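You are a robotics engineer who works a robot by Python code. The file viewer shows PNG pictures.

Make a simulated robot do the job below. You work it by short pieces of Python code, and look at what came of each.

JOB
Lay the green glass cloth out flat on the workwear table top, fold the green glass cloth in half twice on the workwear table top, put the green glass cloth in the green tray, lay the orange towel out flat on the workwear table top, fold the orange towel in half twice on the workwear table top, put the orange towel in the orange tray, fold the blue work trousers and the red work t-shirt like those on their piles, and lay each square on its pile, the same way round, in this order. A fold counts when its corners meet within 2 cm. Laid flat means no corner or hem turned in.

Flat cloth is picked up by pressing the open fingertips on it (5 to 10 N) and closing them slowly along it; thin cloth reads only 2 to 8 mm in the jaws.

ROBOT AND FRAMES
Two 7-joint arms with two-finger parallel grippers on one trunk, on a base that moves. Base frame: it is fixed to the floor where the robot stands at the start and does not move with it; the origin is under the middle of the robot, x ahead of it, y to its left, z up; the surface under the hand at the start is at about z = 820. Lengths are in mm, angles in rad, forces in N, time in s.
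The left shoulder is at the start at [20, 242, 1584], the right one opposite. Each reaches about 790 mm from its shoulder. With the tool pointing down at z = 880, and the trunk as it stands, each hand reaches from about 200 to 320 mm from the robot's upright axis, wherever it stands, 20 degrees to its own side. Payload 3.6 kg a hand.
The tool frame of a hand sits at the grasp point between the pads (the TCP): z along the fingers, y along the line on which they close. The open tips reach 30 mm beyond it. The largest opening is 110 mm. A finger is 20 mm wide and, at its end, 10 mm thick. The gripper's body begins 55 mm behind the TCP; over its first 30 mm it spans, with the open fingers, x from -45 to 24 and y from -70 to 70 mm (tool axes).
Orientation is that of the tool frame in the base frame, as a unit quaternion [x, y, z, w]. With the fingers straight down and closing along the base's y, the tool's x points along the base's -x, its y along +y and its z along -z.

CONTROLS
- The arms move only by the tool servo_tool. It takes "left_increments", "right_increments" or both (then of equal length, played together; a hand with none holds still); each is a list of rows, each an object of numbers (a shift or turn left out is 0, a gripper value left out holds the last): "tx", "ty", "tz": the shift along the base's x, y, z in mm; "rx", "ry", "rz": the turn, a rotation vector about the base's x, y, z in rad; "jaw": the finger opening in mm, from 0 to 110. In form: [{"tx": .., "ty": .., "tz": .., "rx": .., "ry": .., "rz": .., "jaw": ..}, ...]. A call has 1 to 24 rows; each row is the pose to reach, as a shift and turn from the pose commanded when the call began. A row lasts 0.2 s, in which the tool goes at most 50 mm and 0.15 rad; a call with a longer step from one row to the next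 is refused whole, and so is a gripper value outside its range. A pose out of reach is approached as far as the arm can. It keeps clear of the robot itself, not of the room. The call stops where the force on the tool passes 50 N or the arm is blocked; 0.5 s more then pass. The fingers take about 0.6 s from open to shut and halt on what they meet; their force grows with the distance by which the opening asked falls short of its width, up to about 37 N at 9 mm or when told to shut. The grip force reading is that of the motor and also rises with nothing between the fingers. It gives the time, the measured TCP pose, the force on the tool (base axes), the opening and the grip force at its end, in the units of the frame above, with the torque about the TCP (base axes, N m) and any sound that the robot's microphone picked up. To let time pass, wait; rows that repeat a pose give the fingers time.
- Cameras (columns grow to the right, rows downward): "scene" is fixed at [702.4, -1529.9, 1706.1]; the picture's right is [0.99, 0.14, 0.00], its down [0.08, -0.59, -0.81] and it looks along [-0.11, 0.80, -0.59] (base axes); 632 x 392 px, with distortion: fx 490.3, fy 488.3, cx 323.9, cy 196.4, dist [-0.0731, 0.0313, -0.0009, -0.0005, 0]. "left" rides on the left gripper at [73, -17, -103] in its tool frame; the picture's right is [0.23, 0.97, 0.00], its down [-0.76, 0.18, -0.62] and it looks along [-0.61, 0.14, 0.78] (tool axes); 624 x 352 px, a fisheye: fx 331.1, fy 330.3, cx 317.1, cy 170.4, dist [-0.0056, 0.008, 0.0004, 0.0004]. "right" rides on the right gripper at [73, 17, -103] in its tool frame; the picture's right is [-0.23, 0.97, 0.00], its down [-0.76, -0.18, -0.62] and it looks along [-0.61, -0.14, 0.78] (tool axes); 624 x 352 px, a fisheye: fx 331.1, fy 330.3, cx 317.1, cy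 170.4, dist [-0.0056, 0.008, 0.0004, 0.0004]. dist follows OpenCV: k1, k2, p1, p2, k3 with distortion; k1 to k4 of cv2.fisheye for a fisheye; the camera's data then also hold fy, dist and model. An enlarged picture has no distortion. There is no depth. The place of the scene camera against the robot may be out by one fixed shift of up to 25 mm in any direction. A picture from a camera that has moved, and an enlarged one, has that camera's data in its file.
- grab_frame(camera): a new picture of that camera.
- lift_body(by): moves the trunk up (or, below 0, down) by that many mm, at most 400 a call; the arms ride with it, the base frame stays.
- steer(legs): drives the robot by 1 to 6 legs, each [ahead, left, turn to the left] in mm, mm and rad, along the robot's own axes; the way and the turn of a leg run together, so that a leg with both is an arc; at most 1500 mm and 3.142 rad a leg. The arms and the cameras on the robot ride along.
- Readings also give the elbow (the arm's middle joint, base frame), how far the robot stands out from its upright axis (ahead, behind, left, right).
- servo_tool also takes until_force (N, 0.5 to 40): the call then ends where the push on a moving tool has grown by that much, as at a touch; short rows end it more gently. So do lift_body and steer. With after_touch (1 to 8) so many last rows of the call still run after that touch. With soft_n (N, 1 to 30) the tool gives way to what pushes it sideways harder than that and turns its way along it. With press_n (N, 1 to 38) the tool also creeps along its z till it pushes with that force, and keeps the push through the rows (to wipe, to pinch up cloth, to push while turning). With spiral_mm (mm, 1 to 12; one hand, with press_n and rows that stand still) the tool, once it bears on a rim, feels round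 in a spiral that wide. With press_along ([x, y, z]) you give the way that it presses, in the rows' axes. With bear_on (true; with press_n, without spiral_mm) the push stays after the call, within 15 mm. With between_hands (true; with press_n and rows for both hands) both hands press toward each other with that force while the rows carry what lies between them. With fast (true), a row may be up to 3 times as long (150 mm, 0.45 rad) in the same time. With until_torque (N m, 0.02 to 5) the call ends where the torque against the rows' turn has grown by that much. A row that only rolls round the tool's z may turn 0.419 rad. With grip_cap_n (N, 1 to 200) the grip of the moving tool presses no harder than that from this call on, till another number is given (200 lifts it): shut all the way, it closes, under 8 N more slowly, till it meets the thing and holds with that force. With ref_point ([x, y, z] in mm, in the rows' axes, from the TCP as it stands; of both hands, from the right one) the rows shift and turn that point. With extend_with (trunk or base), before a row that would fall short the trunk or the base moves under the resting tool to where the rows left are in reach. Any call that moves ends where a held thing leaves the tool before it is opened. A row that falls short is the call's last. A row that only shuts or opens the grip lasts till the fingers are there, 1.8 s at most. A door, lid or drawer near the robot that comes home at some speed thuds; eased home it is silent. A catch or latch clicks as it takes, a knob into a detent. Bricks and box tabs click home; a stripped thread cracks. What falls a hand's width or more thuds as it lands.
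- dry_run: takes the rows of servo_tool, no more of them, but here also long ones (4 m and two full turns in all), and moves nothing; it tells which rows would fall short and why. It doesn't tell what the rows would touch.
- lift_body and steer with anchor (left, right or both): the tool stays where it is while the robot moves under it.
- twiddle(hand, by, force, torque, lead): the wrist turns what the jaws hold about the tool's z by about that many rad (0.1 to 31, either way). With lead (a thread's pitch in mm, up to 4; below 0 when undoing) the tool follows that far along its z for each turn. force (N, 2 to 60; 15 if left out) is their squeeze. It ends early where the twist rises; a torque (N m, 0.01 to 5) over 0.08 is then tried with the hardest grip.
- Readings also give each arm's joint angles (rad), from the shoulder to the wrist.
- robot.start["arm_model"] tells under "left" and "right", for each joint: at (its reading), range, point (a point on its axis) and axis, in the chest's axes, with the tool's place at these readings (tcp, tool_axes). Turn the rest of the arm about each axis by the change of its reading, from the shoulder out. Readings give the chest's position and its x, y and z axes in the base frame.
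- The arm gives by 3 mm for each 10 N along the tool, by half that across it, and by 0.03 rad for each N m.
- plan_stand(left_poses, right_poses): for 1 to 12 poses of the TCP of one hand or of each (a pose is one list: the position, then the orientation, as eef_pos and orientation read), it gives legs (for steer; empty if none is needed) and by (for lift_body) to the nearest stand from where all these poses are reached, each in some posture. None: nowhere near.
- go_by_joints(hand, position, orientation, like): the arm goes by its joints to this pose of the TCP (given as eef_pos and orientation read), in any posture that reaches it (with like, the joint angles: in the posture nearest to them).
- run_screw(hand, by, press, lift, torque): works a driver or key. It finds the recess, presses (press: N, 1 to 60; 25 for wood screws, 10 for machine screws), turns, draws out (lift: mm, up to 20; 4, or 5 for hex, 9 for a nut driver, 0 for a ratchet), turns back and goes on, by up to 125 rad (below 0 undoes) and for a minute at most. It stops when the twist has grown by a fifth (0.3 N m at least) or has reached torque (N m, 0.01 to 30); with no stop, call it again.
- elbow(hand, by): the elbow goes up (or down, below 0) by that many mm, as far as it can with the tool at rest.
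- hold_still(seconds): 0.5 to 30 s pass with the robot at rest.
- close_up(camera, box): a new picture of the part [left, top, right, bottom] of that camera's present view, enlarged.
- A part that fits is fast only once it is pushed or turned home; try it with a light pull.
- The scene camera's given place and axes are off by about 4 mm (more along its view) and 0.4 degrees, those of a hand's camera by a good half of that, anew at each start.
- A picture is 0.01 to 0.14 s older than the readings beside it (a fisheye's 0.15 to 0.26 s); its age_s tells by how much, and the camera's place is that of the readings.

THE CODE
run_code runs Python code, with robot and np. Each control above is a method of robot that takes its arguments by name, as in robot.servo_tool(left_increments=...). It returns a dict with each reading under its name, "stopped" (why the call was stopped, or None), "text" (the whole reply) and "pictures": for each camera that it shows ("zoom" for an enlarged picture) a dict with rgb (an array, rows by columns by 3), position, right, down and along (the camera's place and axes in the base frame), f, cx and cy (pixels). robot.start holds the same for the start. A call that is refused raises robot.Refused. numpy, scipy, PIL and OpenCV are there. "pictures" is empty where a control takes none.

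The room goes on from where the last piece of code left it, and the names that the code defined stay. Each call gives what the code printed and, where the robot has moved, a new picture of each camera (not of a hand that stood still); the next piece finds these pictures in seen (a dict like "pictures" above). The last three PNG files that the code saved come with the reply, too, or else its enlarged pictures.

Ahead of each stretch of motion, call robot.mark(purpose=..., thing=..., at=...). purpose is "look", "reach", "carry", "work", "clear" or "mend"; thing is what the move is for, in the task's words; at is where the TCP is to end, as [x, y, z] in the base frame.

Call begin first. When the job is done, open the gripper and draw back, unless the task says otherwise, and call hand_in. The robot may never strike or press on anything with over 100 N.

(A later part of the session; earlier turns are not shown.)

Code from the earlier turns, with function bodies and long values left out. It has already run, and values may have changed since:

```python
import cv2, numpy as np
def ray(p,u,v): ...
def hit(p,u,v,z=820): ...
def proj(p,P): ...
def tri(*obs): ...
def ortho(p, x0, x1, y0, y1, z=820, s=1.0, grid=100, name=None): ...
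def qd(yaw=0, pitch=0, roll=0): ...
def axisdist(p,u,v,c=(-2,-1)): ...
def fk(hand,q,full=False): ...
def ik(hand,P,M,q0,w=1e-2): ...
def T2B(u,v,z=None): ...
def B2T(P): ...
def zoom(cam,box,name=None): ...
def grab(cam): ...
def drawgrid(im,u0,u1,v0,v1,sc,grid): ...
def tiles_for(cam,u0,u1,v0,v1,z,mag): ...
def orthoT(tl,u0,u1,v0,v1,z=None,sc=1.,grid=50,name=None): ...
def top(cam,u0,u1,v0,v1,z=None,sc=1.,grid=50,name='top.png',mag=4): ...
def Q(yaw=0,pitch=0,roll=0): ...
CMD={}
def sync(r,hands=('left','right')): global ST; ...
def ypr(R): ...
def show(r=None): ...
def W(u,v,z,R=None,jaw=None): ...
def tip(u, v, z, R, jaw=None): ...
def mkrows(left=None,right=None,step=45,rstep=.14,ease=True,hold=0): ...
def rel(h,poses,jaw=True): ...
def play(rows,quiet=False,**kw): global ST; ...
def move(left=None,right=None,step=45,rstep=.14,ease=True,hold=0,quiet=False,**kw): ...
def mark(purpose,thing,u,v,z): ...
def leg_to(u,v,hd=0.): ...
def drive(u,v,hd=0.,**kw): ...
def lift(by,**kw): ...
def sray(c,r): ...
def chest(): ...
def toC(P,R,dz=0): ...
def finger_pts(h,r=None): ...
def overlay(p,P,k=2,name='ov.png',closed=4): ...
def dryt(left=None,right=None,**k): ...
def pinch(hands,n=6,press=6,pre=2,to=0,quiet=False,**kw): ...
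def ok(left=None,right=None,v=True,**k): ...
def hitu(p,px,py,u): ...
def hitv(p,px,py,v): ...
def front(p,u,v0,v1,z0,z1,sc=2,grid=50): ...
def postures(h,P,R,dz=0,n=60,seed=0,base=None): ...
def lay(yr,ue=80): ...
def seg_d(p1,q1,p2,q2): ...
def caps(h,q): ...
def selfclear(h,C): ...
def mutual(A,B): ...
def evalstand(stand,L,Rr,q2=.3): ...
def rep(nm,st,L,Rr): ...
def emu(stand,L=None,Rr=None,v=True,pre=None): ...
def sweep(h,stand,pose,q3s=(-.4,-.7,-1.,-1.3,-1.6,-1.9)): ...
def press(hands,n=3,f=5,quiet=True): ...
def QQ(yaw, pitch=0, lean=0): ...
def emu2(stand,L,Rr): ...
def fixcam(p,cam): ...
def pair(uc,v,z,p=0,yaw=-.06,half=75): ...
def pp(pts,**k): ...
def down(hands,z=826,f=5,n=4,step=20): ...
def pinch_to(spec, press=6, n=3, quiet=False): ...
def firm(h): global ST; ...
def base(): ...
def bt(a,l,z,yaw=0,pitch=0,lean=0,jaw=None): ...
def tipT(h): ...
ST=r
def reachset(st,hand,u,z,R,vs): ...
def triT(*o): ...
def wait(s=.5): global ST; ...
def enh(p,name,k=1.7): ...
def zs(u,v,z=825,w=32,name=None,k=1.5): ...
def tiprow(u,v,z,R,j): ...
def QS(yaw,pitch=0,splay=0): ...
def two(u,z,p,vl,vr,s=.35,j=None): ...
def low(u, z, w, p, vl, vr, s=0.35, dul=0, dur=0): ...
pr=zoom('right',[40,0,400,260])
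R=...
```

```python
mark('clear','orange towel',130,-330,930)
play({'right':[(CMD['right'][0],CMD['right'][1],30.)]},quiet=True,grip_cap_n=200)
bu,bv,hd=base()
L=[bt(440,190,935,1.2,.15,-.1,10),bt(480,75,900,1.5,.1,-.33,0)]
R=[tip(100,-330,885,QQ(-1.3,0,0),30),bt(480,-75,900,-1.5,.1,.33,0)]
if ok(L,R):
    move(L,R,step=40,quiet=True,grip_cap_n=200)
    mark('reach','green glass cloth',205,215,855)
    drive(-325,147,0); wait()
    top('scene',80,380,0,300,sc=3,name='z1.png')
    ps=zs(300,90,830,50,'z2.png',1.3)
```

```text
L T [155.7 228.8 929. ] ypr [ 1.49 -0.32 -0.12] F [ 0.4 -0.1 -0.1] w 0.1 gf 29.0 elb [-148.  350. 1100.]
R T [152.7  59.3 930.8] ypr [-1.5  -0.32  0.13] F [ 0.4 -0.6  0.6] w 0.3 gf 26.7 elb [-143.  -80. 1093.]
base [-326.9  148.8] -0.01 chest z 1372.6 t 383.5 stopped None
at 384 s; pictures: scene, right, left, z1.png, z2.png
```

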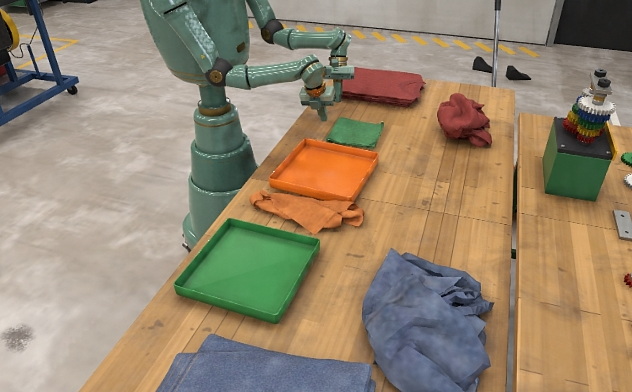

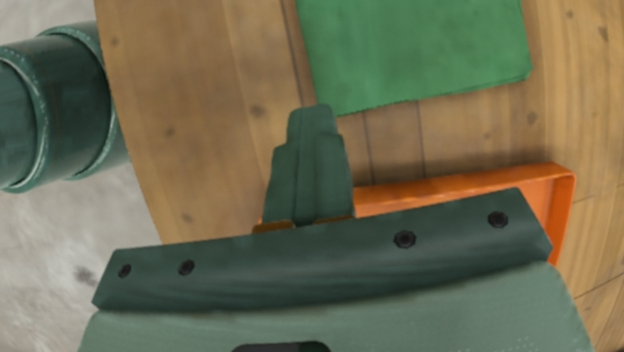

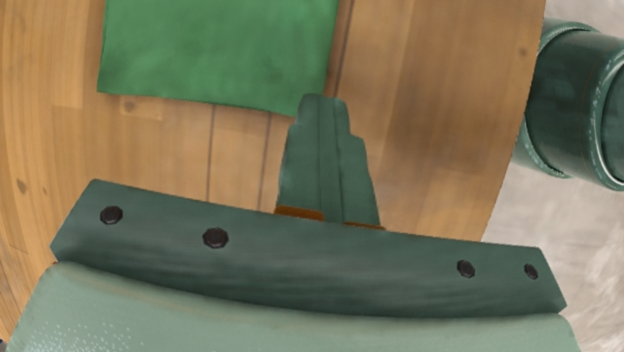

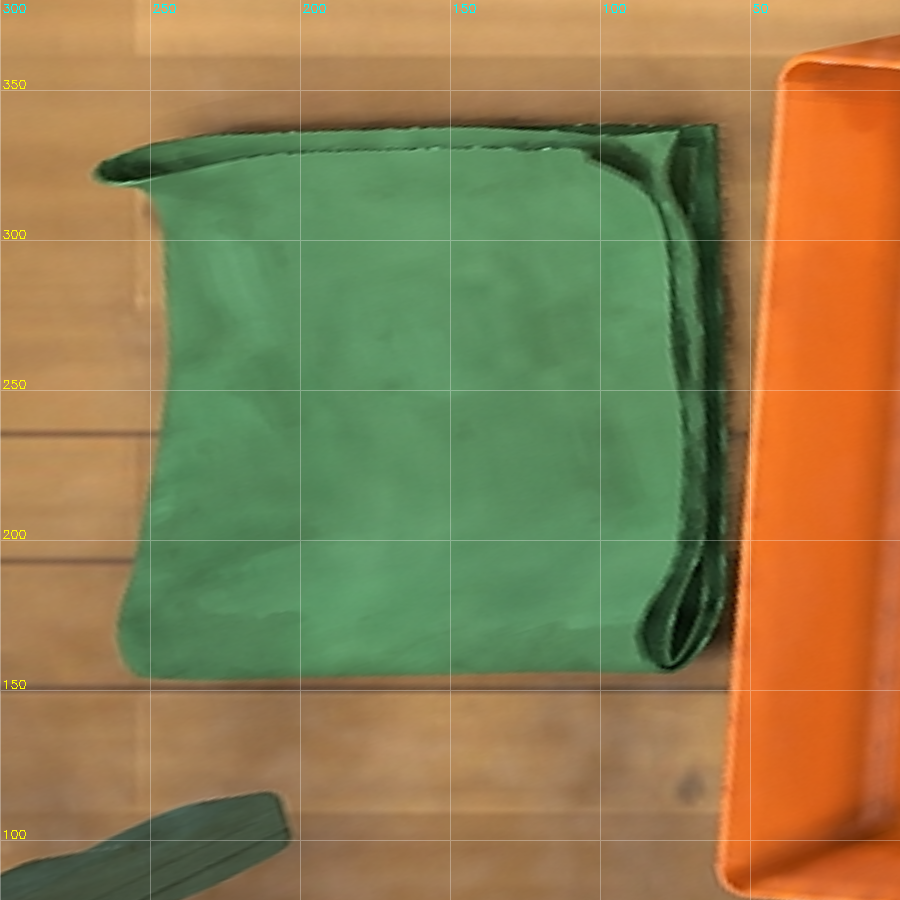

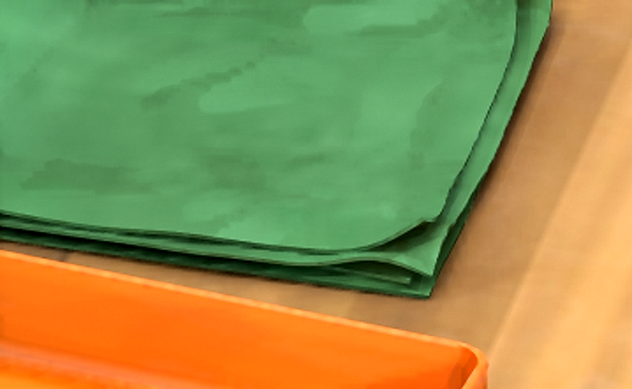

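```python
pr=zoom('right',[495,45,555,105]); enh(pr,'z1.png',1.7)
```

```text
at 384 s; pictures: z1.png
```

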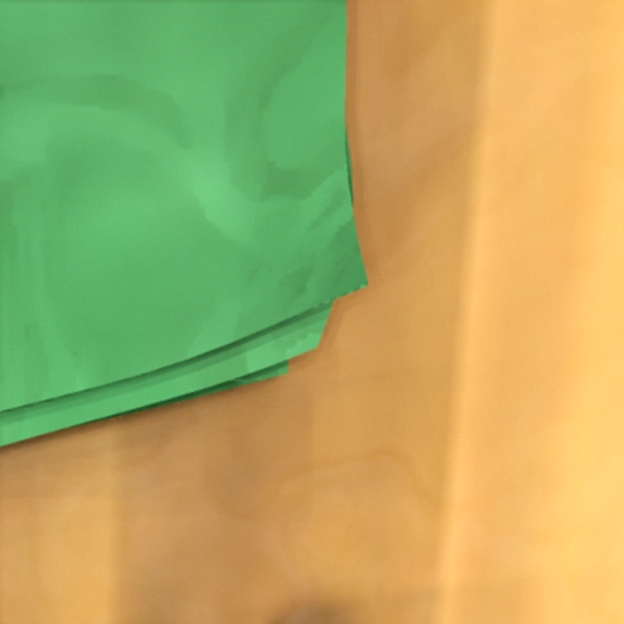

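```python
A=triT((ps,428,220),(pr,367,286)); B=triT((ps,431,275),(pr,317,349)); C=triT((ps,431,297),(pr,288,373)); print(A,B,C,np.linalg.norm(A[0]-C[0]))
```

```text
(array([334.1,  69.5, 838.1]), array([1.8, 1.8])) (array([338. ,  61.7, 825.8]), array([1.3, 1.3])) (array([338.9,  58.7, 820.5]), array([1.4, 1.4])) 21.200000000000006
at 384 s; pictures: none, as the robot has not moved
```

```python
a=two(199,850,.06,212,84,j=0); b=two(200,831,.06,212,84,j=0); c_=two(20,828,0,212,84,j=0)
if ok([a[0],b[0],c_[0]],[a[1],b[1],c_[1]]):
    move([a[0],b[0]],[a[1],b[1]],step=25,quiet=True)
    press(['left','right'],n=4,f=3,quiet=False)
    mark('carry','green glass cloth',20,222,857)
    zl=tipT('left')[2]; zr=tipT('right')[2]
    ss=(.04,.12,.23,.36,.5,.64,.77,.88,.96,1,1)
    rows={'left':[tiprow(200-179*s,212,zl,QS(1.57,.06*(1-s),-.35),0) for s in ss],'right':[tiprow(200-179*s,84,zr,QS(-1.57,.06*(1-s),.35),0) for s in ss]}
    play(rows,press_n=3)
    top('scene',-60,240,0,300,sc=3,name='z1.png')
```

```text
L T [197.8 219.8 855.1] ypr [ 1.55 -0.34 -0.07] F [0.3 0.4 1.2] w 0.1 gf 28.8 elb [ -72.  345. 1156.]
R T [197.4  73.  857.1] ypr [-1.55 -0.35  0.06] F [-0.2  1.1  3.4] w 0.3 gf 26.4 elb [ -65.  -53. 1160.]
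base [-326.8  148.6] -0.01 chest z 1372.0 t 386.4 stopped None
  > left joints allow a turn about the tool's z of: [5.061, -1.047] | right joints allow a turn about the tool's z of: [1.047, -5.061]
L T [ 45.4 223.4 855.8] ypr [ 1.57 -0.36 -0.02] F [-0.3  0.4  1.1] w 0.1 gf 28.2 elb [-240.  351. 1064.]
R T [ 45.3  73.5 857.4] ypr [-1.56 -0.35  0.02] F [1.  0.9 2.8] w 0.3 gf 26.8 elb [-233.  -81. 1065.]
base [-326.9  148.6] -0.01 chest z 1372.1 t 389.0 stopped stopped in row 10 (right hand): the arm was blocked; the commanded pose is now the measured one
  > left joints allow a turn about the tool's z of: [5.76, 0.0] | right joints allow a turn about the tool's z of: [0.175, -5.76] | the left upper arm leant on something, up to 27 N | stops so far: 1 | stopped in row 10 (right hand): the arm was blocked; the commanded pose is now the measured one
at 389 s; pictures: scene, right, left, z1.png
```

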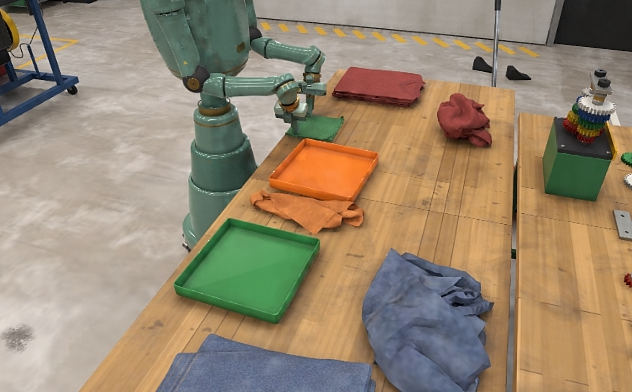

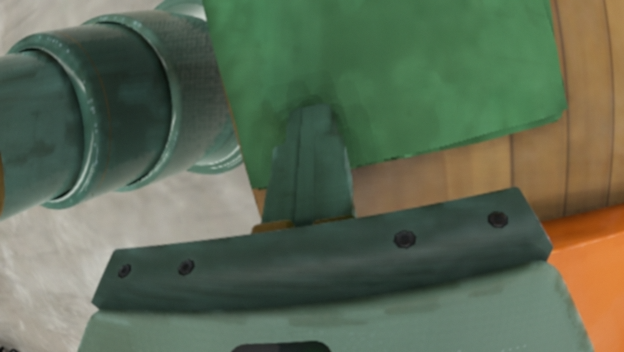

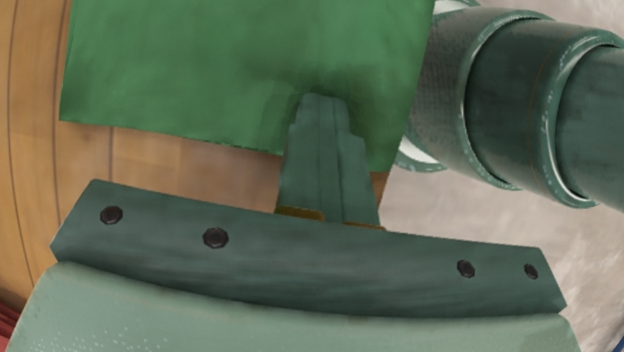

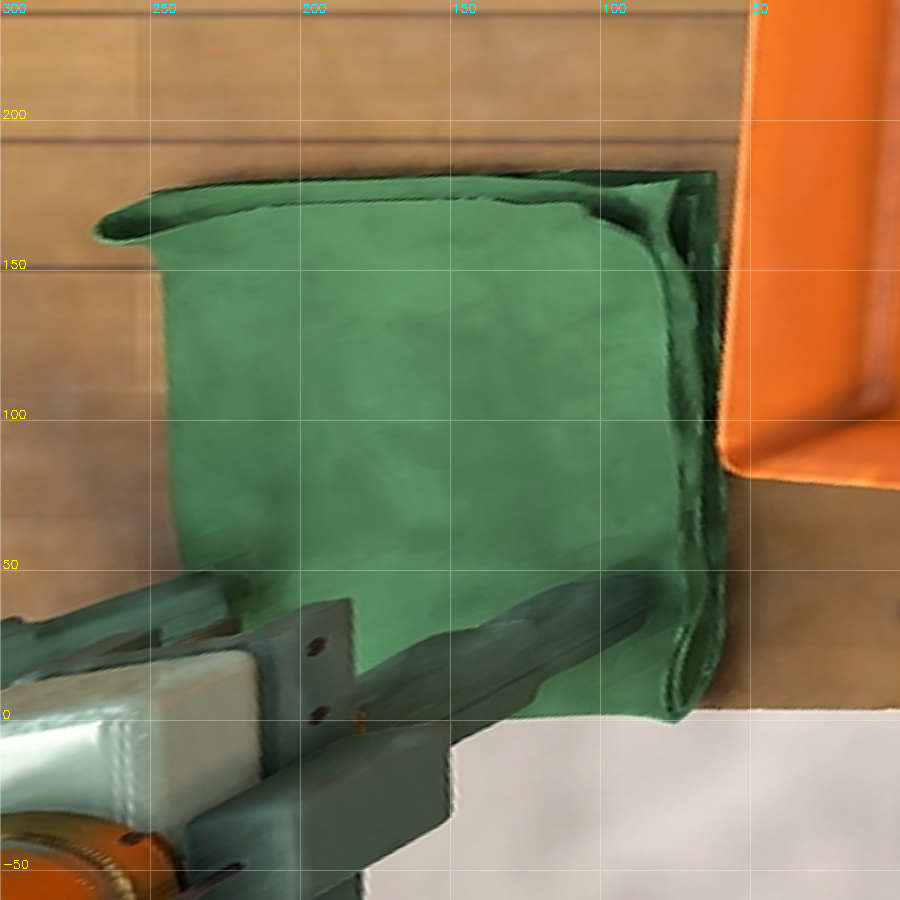

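```python
zl=tipT('left')[2]; zr=tipT('right')[2]; print(tipT('left'),tipT('right'))
L=[tip(40,213,zl-1.2,QS(1.55,.03,-.35)),tip(19,213,zl-1.2,QS(1.5,.08,-.35))]; R=[tip(40,84,zr-.8,QS(-1.55,.03,.35)),tip(19,84,zr-.8,QS(-1.5,.08,.35))]
if ok(L,R):
    move(L,R,step=10,hold=1)
    top('scene',-60,240,0,300,sc=3,name='z1.png')
```

```text
[ 46.05 212.99 827.68] [ 45.83  83.88 829.27]
L T [ 15.9 222.2 855.8] ypr [ 1.47 -0.35 -0.11] F [ 0.2 -0.6  3.3] w 0.1 gf 28.8 elb [-277.  359. 1062.]
R T [ 17.2  73.6 857.4] ypr [-1.47 -0.35  0.11] F [0.2 0.8 2.4] w 0.3 gf 26.7 elb [-269.  -93. 1062.]
base [-326.8  148.6] -0.01 chest z 1372.2 t 390.1 stopped None
  > left joints allow a turn about the tool's z of: [5.934, 0.0] | right joints allow a turn about the tool's z of: [0.349, -6.283] | the left upper arm leant on something, up to 19 N | stops so far: 1
at 390 s; pictures: scene, right, left, z1.png
```

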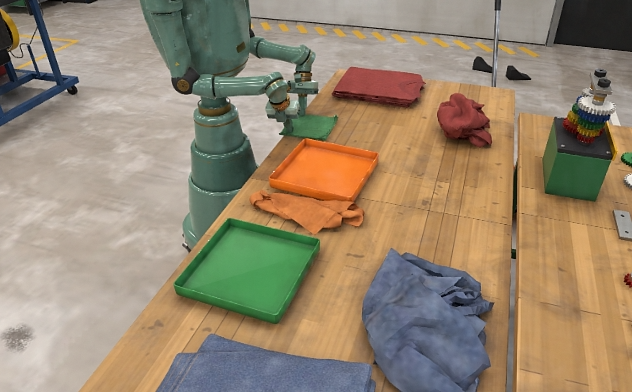

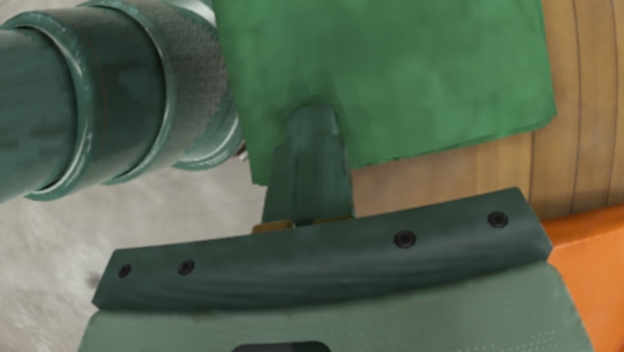

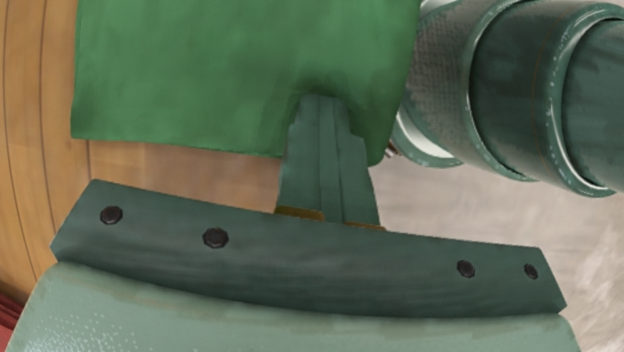

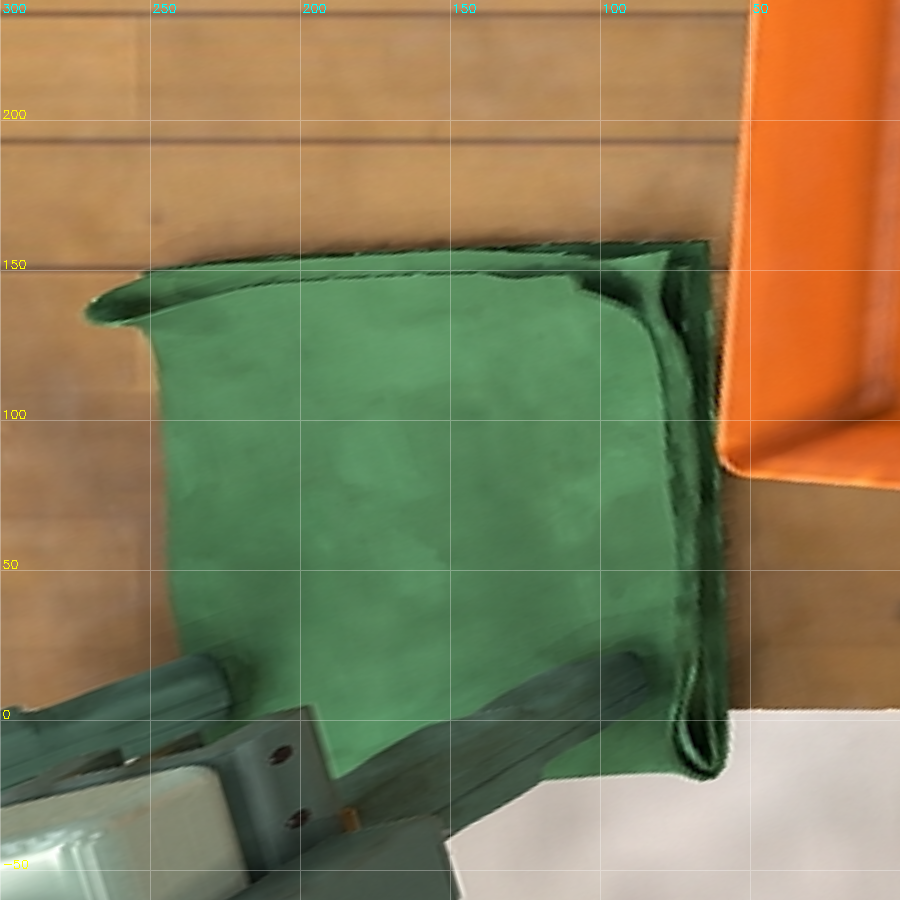

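```python
mark('reach','green glass cloth',-33,225,835)
ws=[two(14,850,.15,215,82,j=10),two(-25,865,.6,225,70,j=40),low(-52,800,56,1.1,232,60)]
L=[w[0] for w in ws]; R=[w[1] for w in ws]
if ok(L,R):
    move(L,R,step=35,hold=1)
    pl=zoom('left',[230,0,430,200]); enh(pl,'z1.png',1.4)
    pr=zoom('right',[200,0,400,200]); enh(pr,'z2.png',1.6)
    ps=zs(-10,140,822,60,'z3.png',1.2)
```

```text
L T [-65.5 238.6 837.5] ypr [ 1.25 -0.16 -1.12] F [ 0.4 -0.7 -0.1] w 55.8 gf 0.2 elb [-434.  398. 1094.]
R T [-66.   50.1 835.7] ypr [-1.25 -0.15  1.13] F [ 0.2 -0.2 -0.3] w 56.2 gf 0.0 elb [-437.  -99. 1092.]
base [-326.9  148.6] -0.01 chest z 1372.1 t 392.8 stopped None
  > left joints allow a turn about the tool's z of: [2.094, -2.618] | right joints allow a turn about the tool's z of: [2.618, -2.094] | stops so far: 1
at 393 s; pictures: scene, right, left, z1.png, z2.png, z3.png
```

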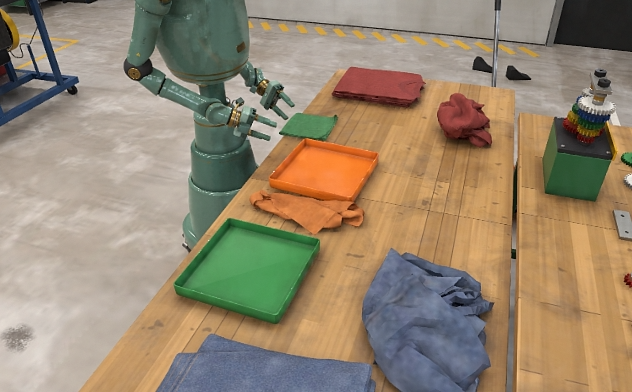

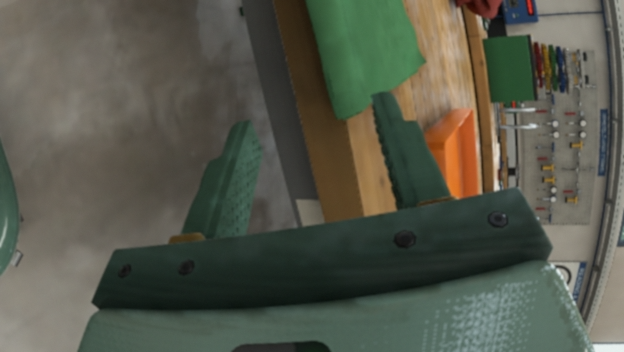

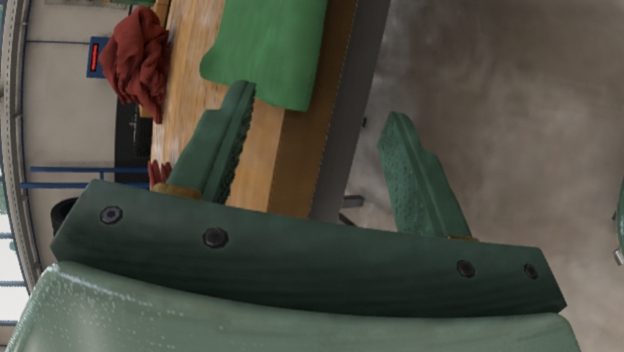

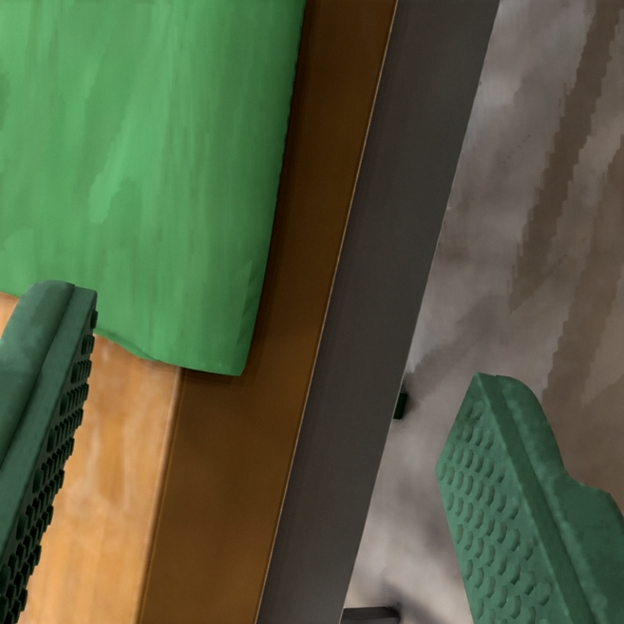

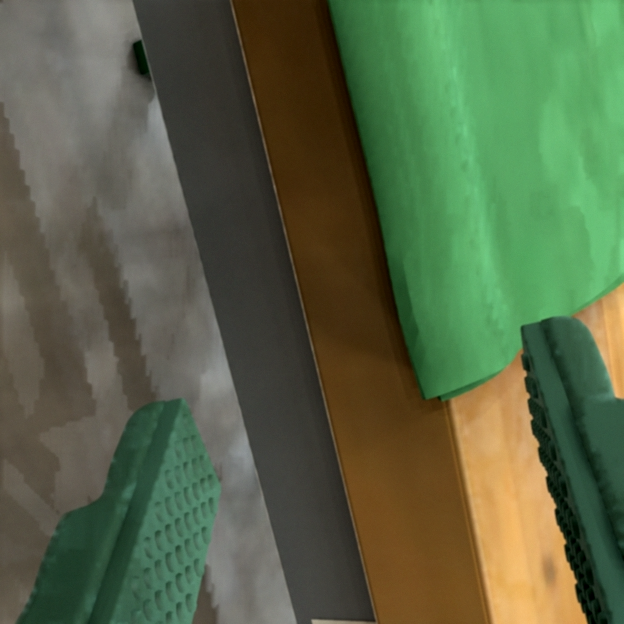

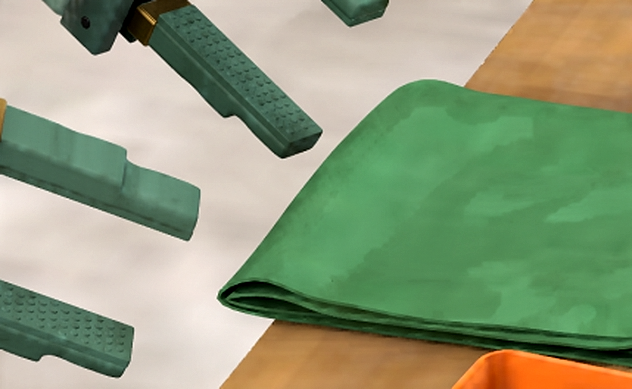

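```python
print('right end',triT((ps,218,297),(pr,425,398)))
for uu in (-18,-22,-26): print(hitu(pl,241,375,uu).round(1))
print(hitu(pl,180,368,1),hitu(pr,448,400,1))
```

```text
right end (array([-17.4,  56.7, 825.5]), array([0.1, 0.1]))
[-18.  232.9 818.5]
[-22.  232.3 821. ]
[-26.  231.6 823.5]
[  1.   236.14 821.06] [  1.    52.24 820.28]
at 393 s; pictures: none, as the robot has not moved
```

```python
ws=[low(-8,803,44,1.1,218,71),low(-6,818,30,1.1,218,71)]
L=[w[0] for w in ws]; R=[w[1] for w in ws]
if ok(L,R):
    move(L,R,step=16,quiet=True)
    ws=[low(-6,821,16,1.1,218,71),low(-4,824,0,1.1,218,71)]
    rows={'left':[(w[0][0],w[0][1],float(w[0][2])) for w in ws+ws[-1:]],'right':[(w[1][0],w[1][1],float(w[1][2])) for w in ws+ws[-1:]]}
    play(rows)
    pl=zoom('left',[240,10,420,190]); enh(pl,'z1.png',1.4)
    pr=zoom('right',[220,10,400,190]); enh(pr,'z2.png',1.6)
    ps=zs(-10,140,822,60,'z3.png',1.2)
```

```text
L T [-28.4 226.2 838.1] ypr [ 1.25 -0.16 -1.13] F [ 1.4 -0.3  7.1] w 4.3 gf 37.3 elb [-409.  388. 1082.]
R T [-28.9  60.9 836.9] ypr [-1.25 -0.16  1.14] F [ 1.  -0.   5.6] w 6.1 gf 37.2 elb [-412. -100. 1081.]
base [-326.8  148.6] -0.01 chest z 1372.3 t 395.2 stopped None
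  > left joints allow a turn about the tool's z of: [2.094, -2.618] | right joints allow a turn about the tool's z of: [2.618, -2.094] | stops so far: 1
at 395 s; pictures: scene, right, left, z1.png, z2.png, z3.png
```

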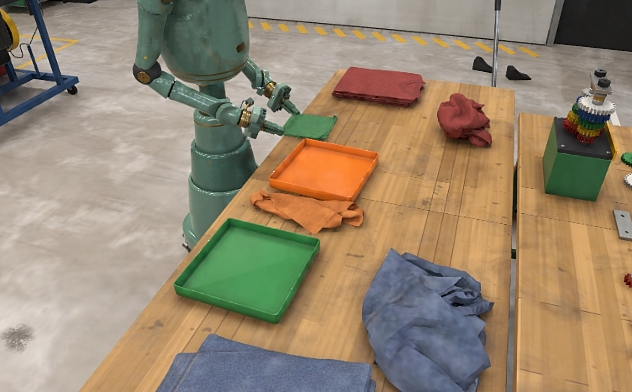

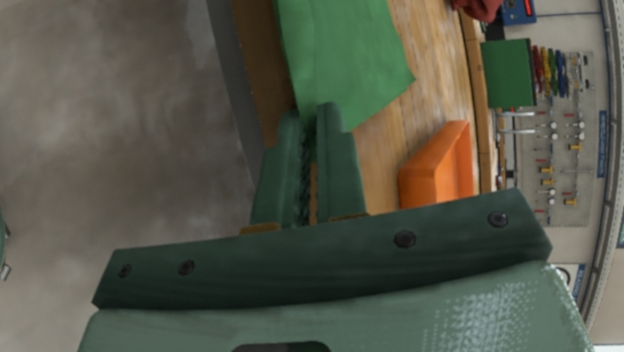

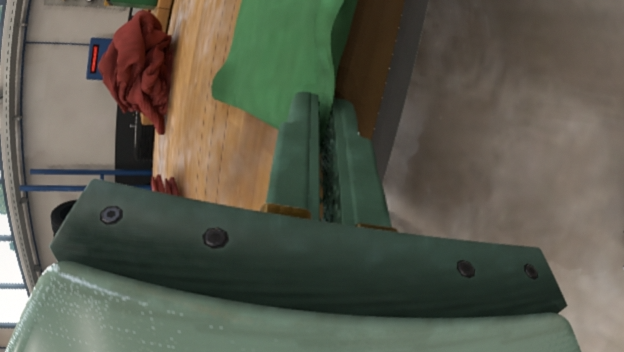

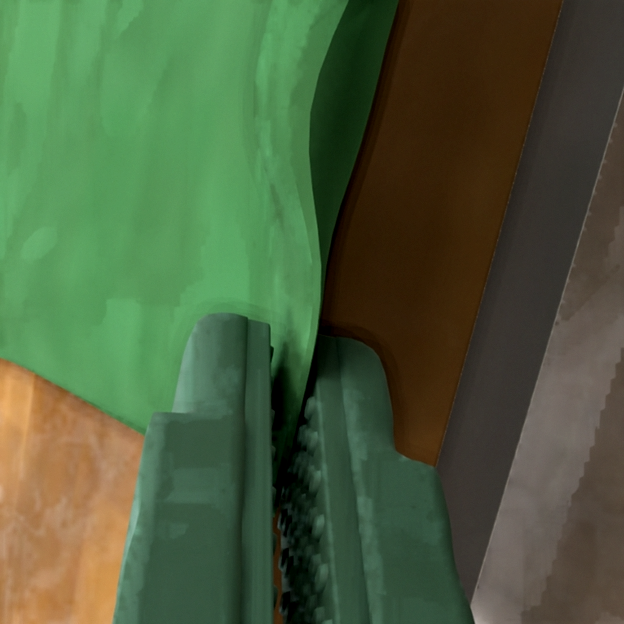

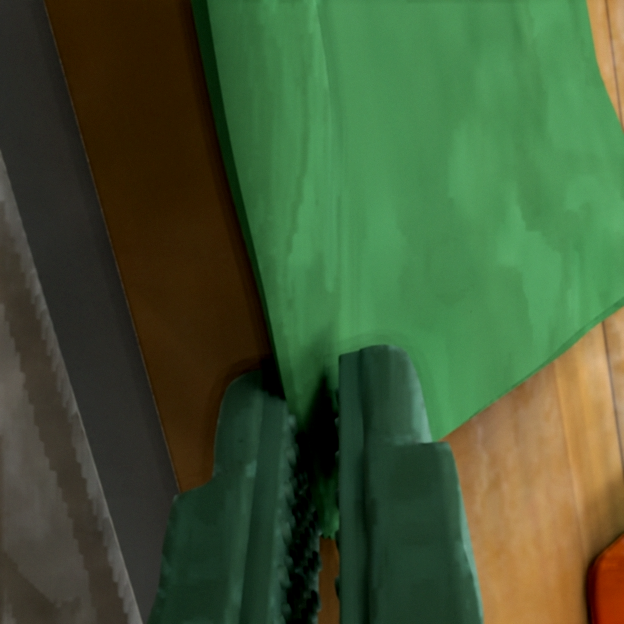

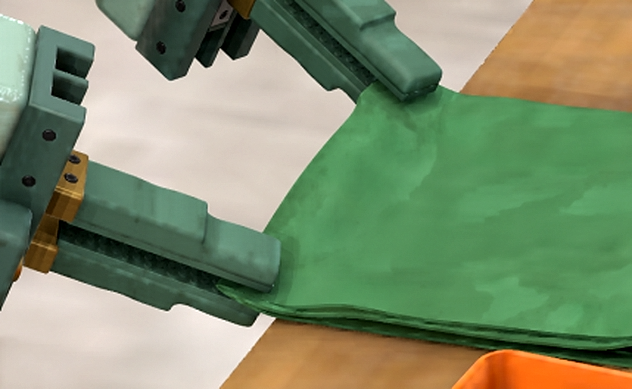

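```python
mark('carry','green glass cloth',110,-535,865)
ws=[two(4,850,1.05,218,71),two(35,915,.9,218,71),two(95,995,.75,218,71),two(150,1060,.65,218,71)]
L=[w[0] for w in ws]; R=[w[1] for w in ws]
if ok(L,R):
    move(L,R,step=30,hold=1)
    ps=zs(150,140,970,110,'z1.png',1.2)
```

```text
L T [ 132.1  227.  1080.8] ypr [ 1.35 -0.27 -0.68] F [ 0.1 -1.3  0. ] w 4.1 gf 37.0 elb [-213.  357. 1070.]
R T [ 131.1   62.3 1082.6] ypr [-1.35 -0.28  0.69] F [-0.4  1.6 -0.2] w 5.5 gf 37.0 elb [-209.  -81. 1070.]
base [-326.9  148.6] -0.01 chest z 1371.3 t 397.9 stopped None
  > left joints allow a turn about the tool's z of: [6.283, 0.0] | right joints allow a turn about the tool's z of: [0.175, -6.283] | stops so far: 1
at 398 s; pictures: scene, right, left, z1.png
```

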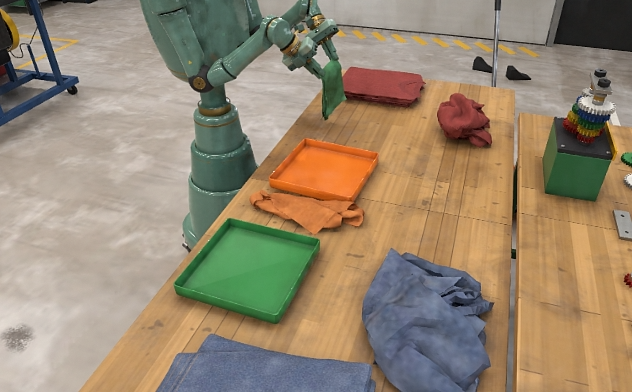

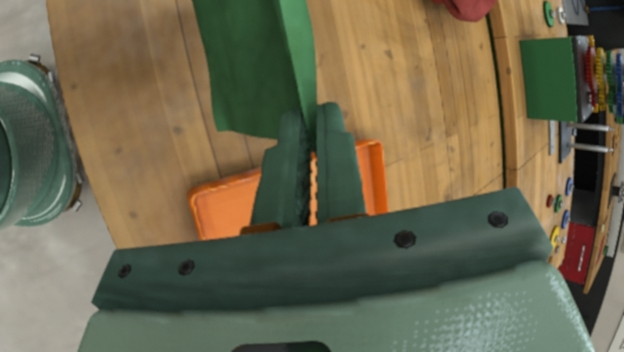

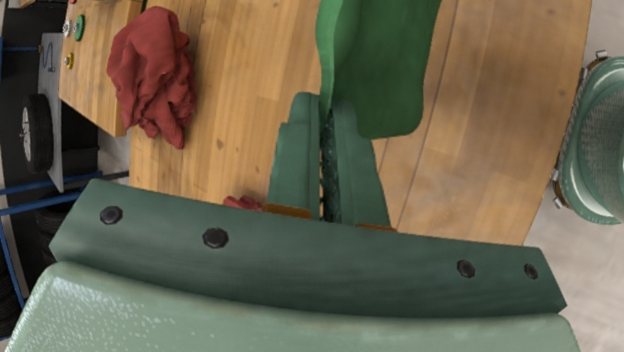

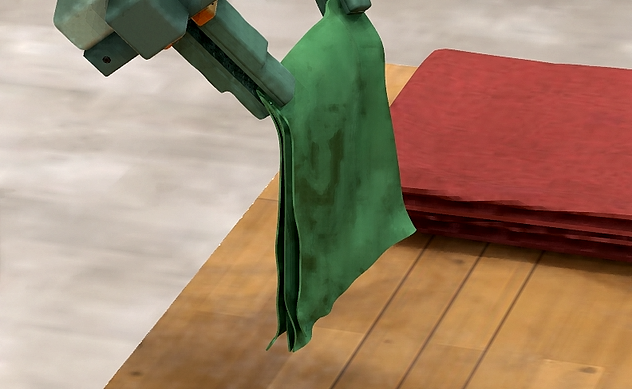

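```python
drive(-205,-614,-.02); wait(.8)
print(tipT('left'),tipT('right'))
ps=zs(270,-640,930,130,'z1.png',1.2)
pr=zoom('right',[170,20,340,190]); enh(pr,'z2.png',1.6)
pl=zoom('left',[300,20,470,190]); enh(pl,'z3.png',1.6)
```

```text
L T [ 267.2 -542.7 1081. ] ypr [ 1.36 -0.28 -0.68] F [-0.1 -1.3  0. ] w 4.1 gf 36.9 elb [ -77. -402. 1069.]
R T [ 268.8 -709.8 1083. ] ypr [-1.34 -0.28  0.69] F [-0.2  1.9  0.3] w 5.5 gf 37.7 elb [ -72. -859. 1072.]
base [-186.5 -626.3] 0.006 chest z 1372.7 t 403.6 stopped None
  > stops so far: 1
[ 283.92 -552.75 1058.72] [ 285.32 -698.85 1060.91]
at 405 s; pictures: scene, right, left, z1.png, z2.png, z3.png
```

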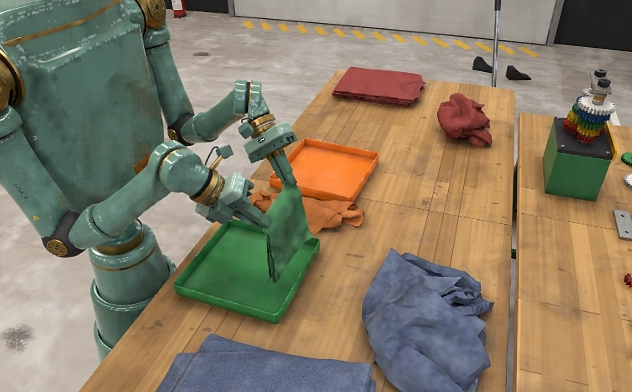

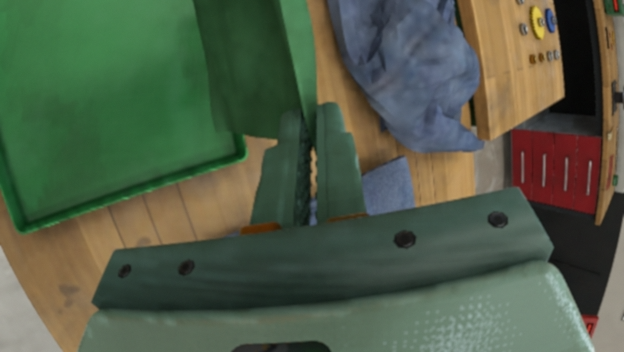

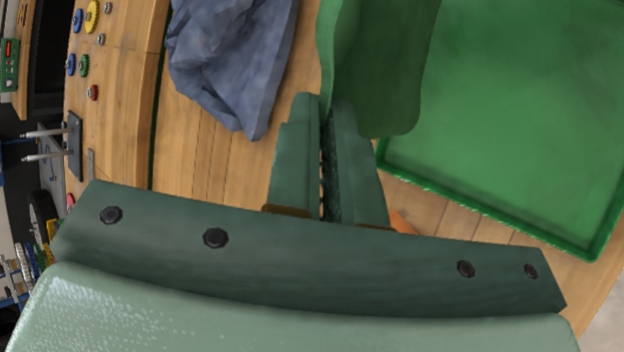

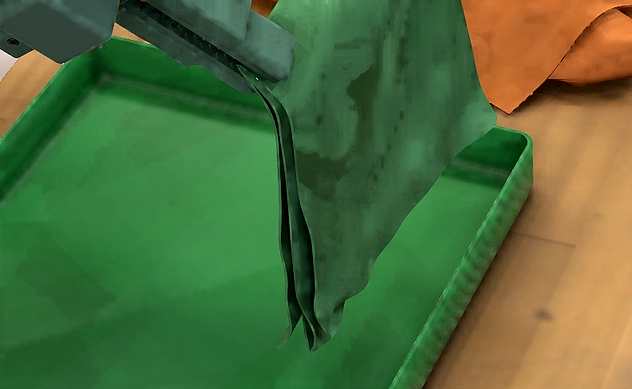

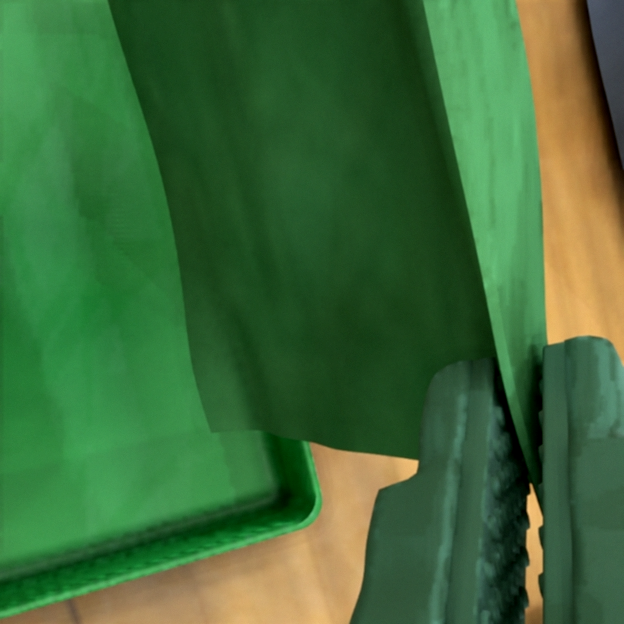

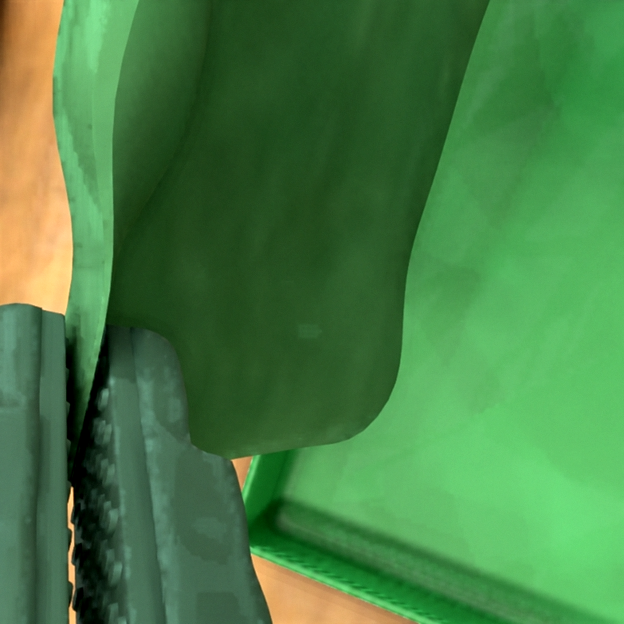

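```python
X=triT((ps,277,351),(pr,210,432)); print(X); drop=tipT('right')[2]-X[0][2]; print(drop)
zt=825+drop
vl,vr=-545,-691
ws=[two(268,zt+14,.62,vl,vr),two(250,zt-2,.6,vl,vr),two(226,zt-14,.58,vl,vr),two(185,935,.5,vl,vr),two(140,880,.42,vl,vr),two(108,842,.35,vl,vr)]
L=[w[0] for w in ws]; R=[w[1] for w in ws]
if 150<drop<185 and ok(L,R):
    move(L[:1],R[:1],step=25,quiet=True)
    move(L[1:],R[1:],step=20,hold=1)
    ps=zs(200,-640,835,120,'z1.png',1.2)
    top('scene',40,340,-770,-470,z=826,sc=3,name='z2.png',mag=5)
```

```text
(array([ 278.2, -710.4,  898.6]), array([0.8, 0.8]))
162.30989767244375
L T [  97.2 -535.9  869.1] ypr [ 1.44 -0.33 -0.37] F [ 0.3 -1.1  0.3] w 4.0 gf 37.0 elb [-230. -359. 1068.]
R T [  98.3 -700.7  869.2] ypr [-1.44 -0.33  0.38] F [0.5 0.7 3.8] w 5.5 gf 36.5 elb [-223. -894. 1067.]
base [-186.5 -626. ] 0.006 chest z 1371.5 t 409.6 stopped None
  > left joints allow a turn about the tool's z of: [6.283, -0.524] | right joints allow a turn about the tool's z of: [0.349, -6.283] | stops so far: 1
at 410 s; pictures: scene, right, left, z1.png, z2.png
```

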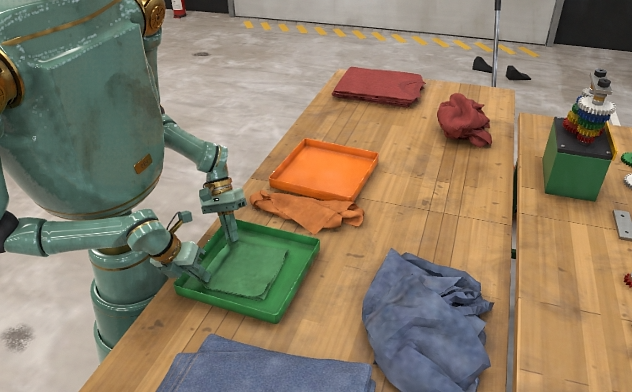

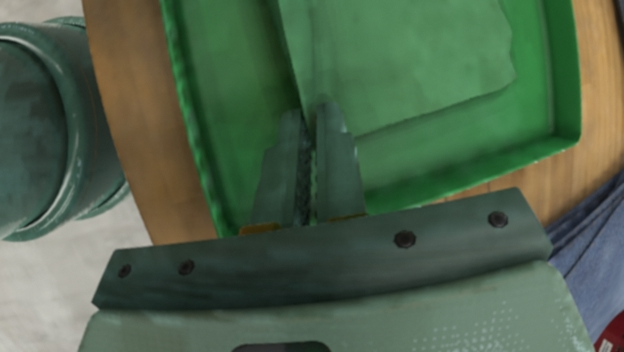

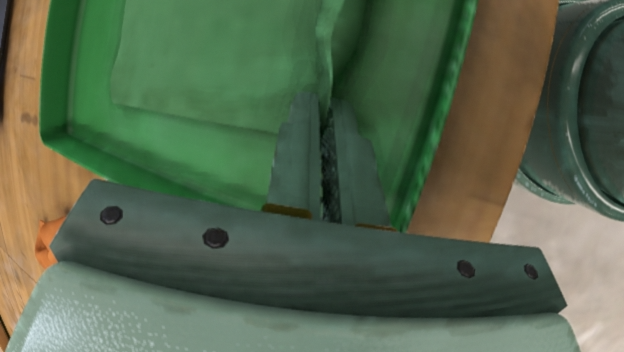

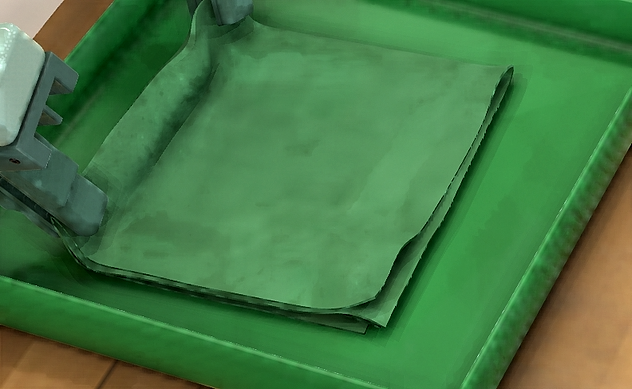

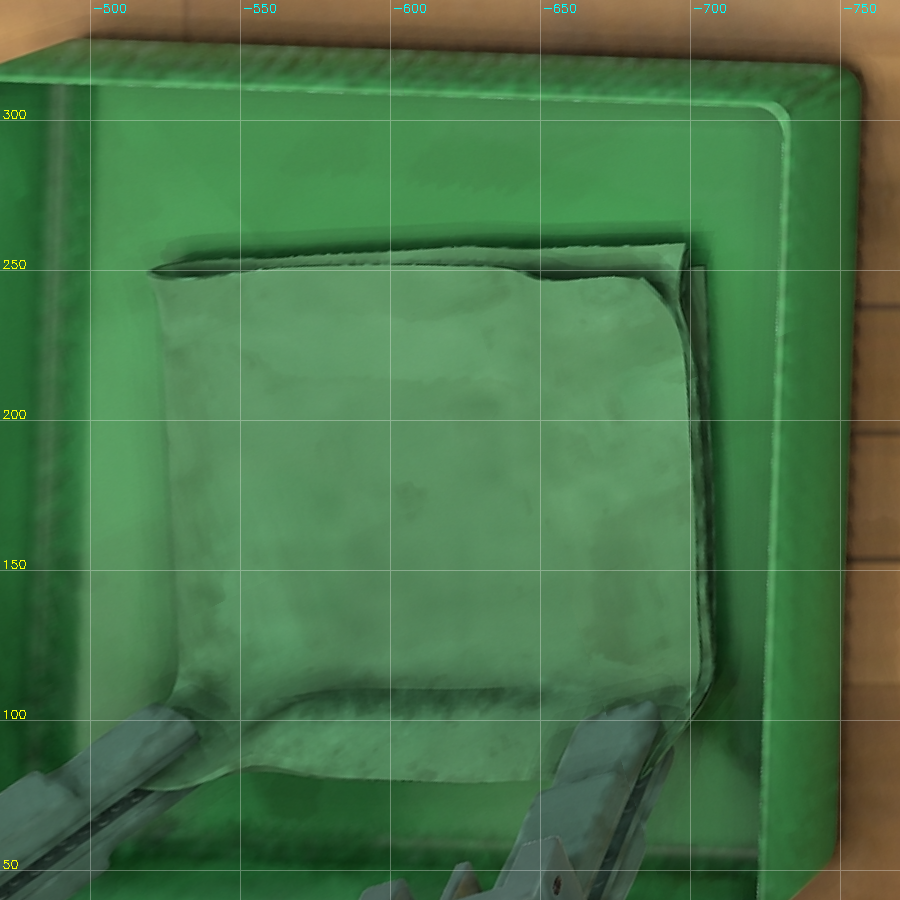

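```python
mark('clear','green glass cloth',100,-530,960)
ws=[two(101,841,.33,vl,vr,j=22),two(96,845,.3,vl,vr,j=22),two(100,880,.25,vl+4,vr-4,j=26),two(130,930,.2,vl+35,vr-10,j=30)]
L=[w[0] for w in ws]; R=[w[1] for w in ws]
if ok(L,R):
    move(L[:2],R[:2],step=6,quiet=True)
    move(L[2:],R[2:],step=30,hold=1)
    ps=zs(235,-690,835,50,'z1.png',1.3)
    top('scene',40,340,-770,-470,z=826,sc=3,name='z2.png',mag=5)
    top('scene',0,500,-520,-220,z=825,sc=2,name='z3.png',mag=4)
```

```text
L T [ 125.8 -500.8  957.1] ypr [ 1.5  -0.34 -0.21] F [0.  0.5 0. ] w 29.4 gf 0.1 elb [-183. -367. 1059.]
R T [ 124.7 -711.9  956.6] ypr [-1.49 -0.34  0.21] F [-0.1 -0.4 -0.1] w 29.6 gf 0.0 elb [-180. -860. 1059.]
base [-186.5 -626. ] 0.006 chest z 1371.4 t 412.5 stopped None
  > left joints allow a turn about the tool's z of: [6.283, -0.349] | right joints allow a turn about the tool's z of: [0.175, -6.283] | stops so far: 1
at 413 s; pictures: scene, right, left, z1.png, z2.png, z3.png
```

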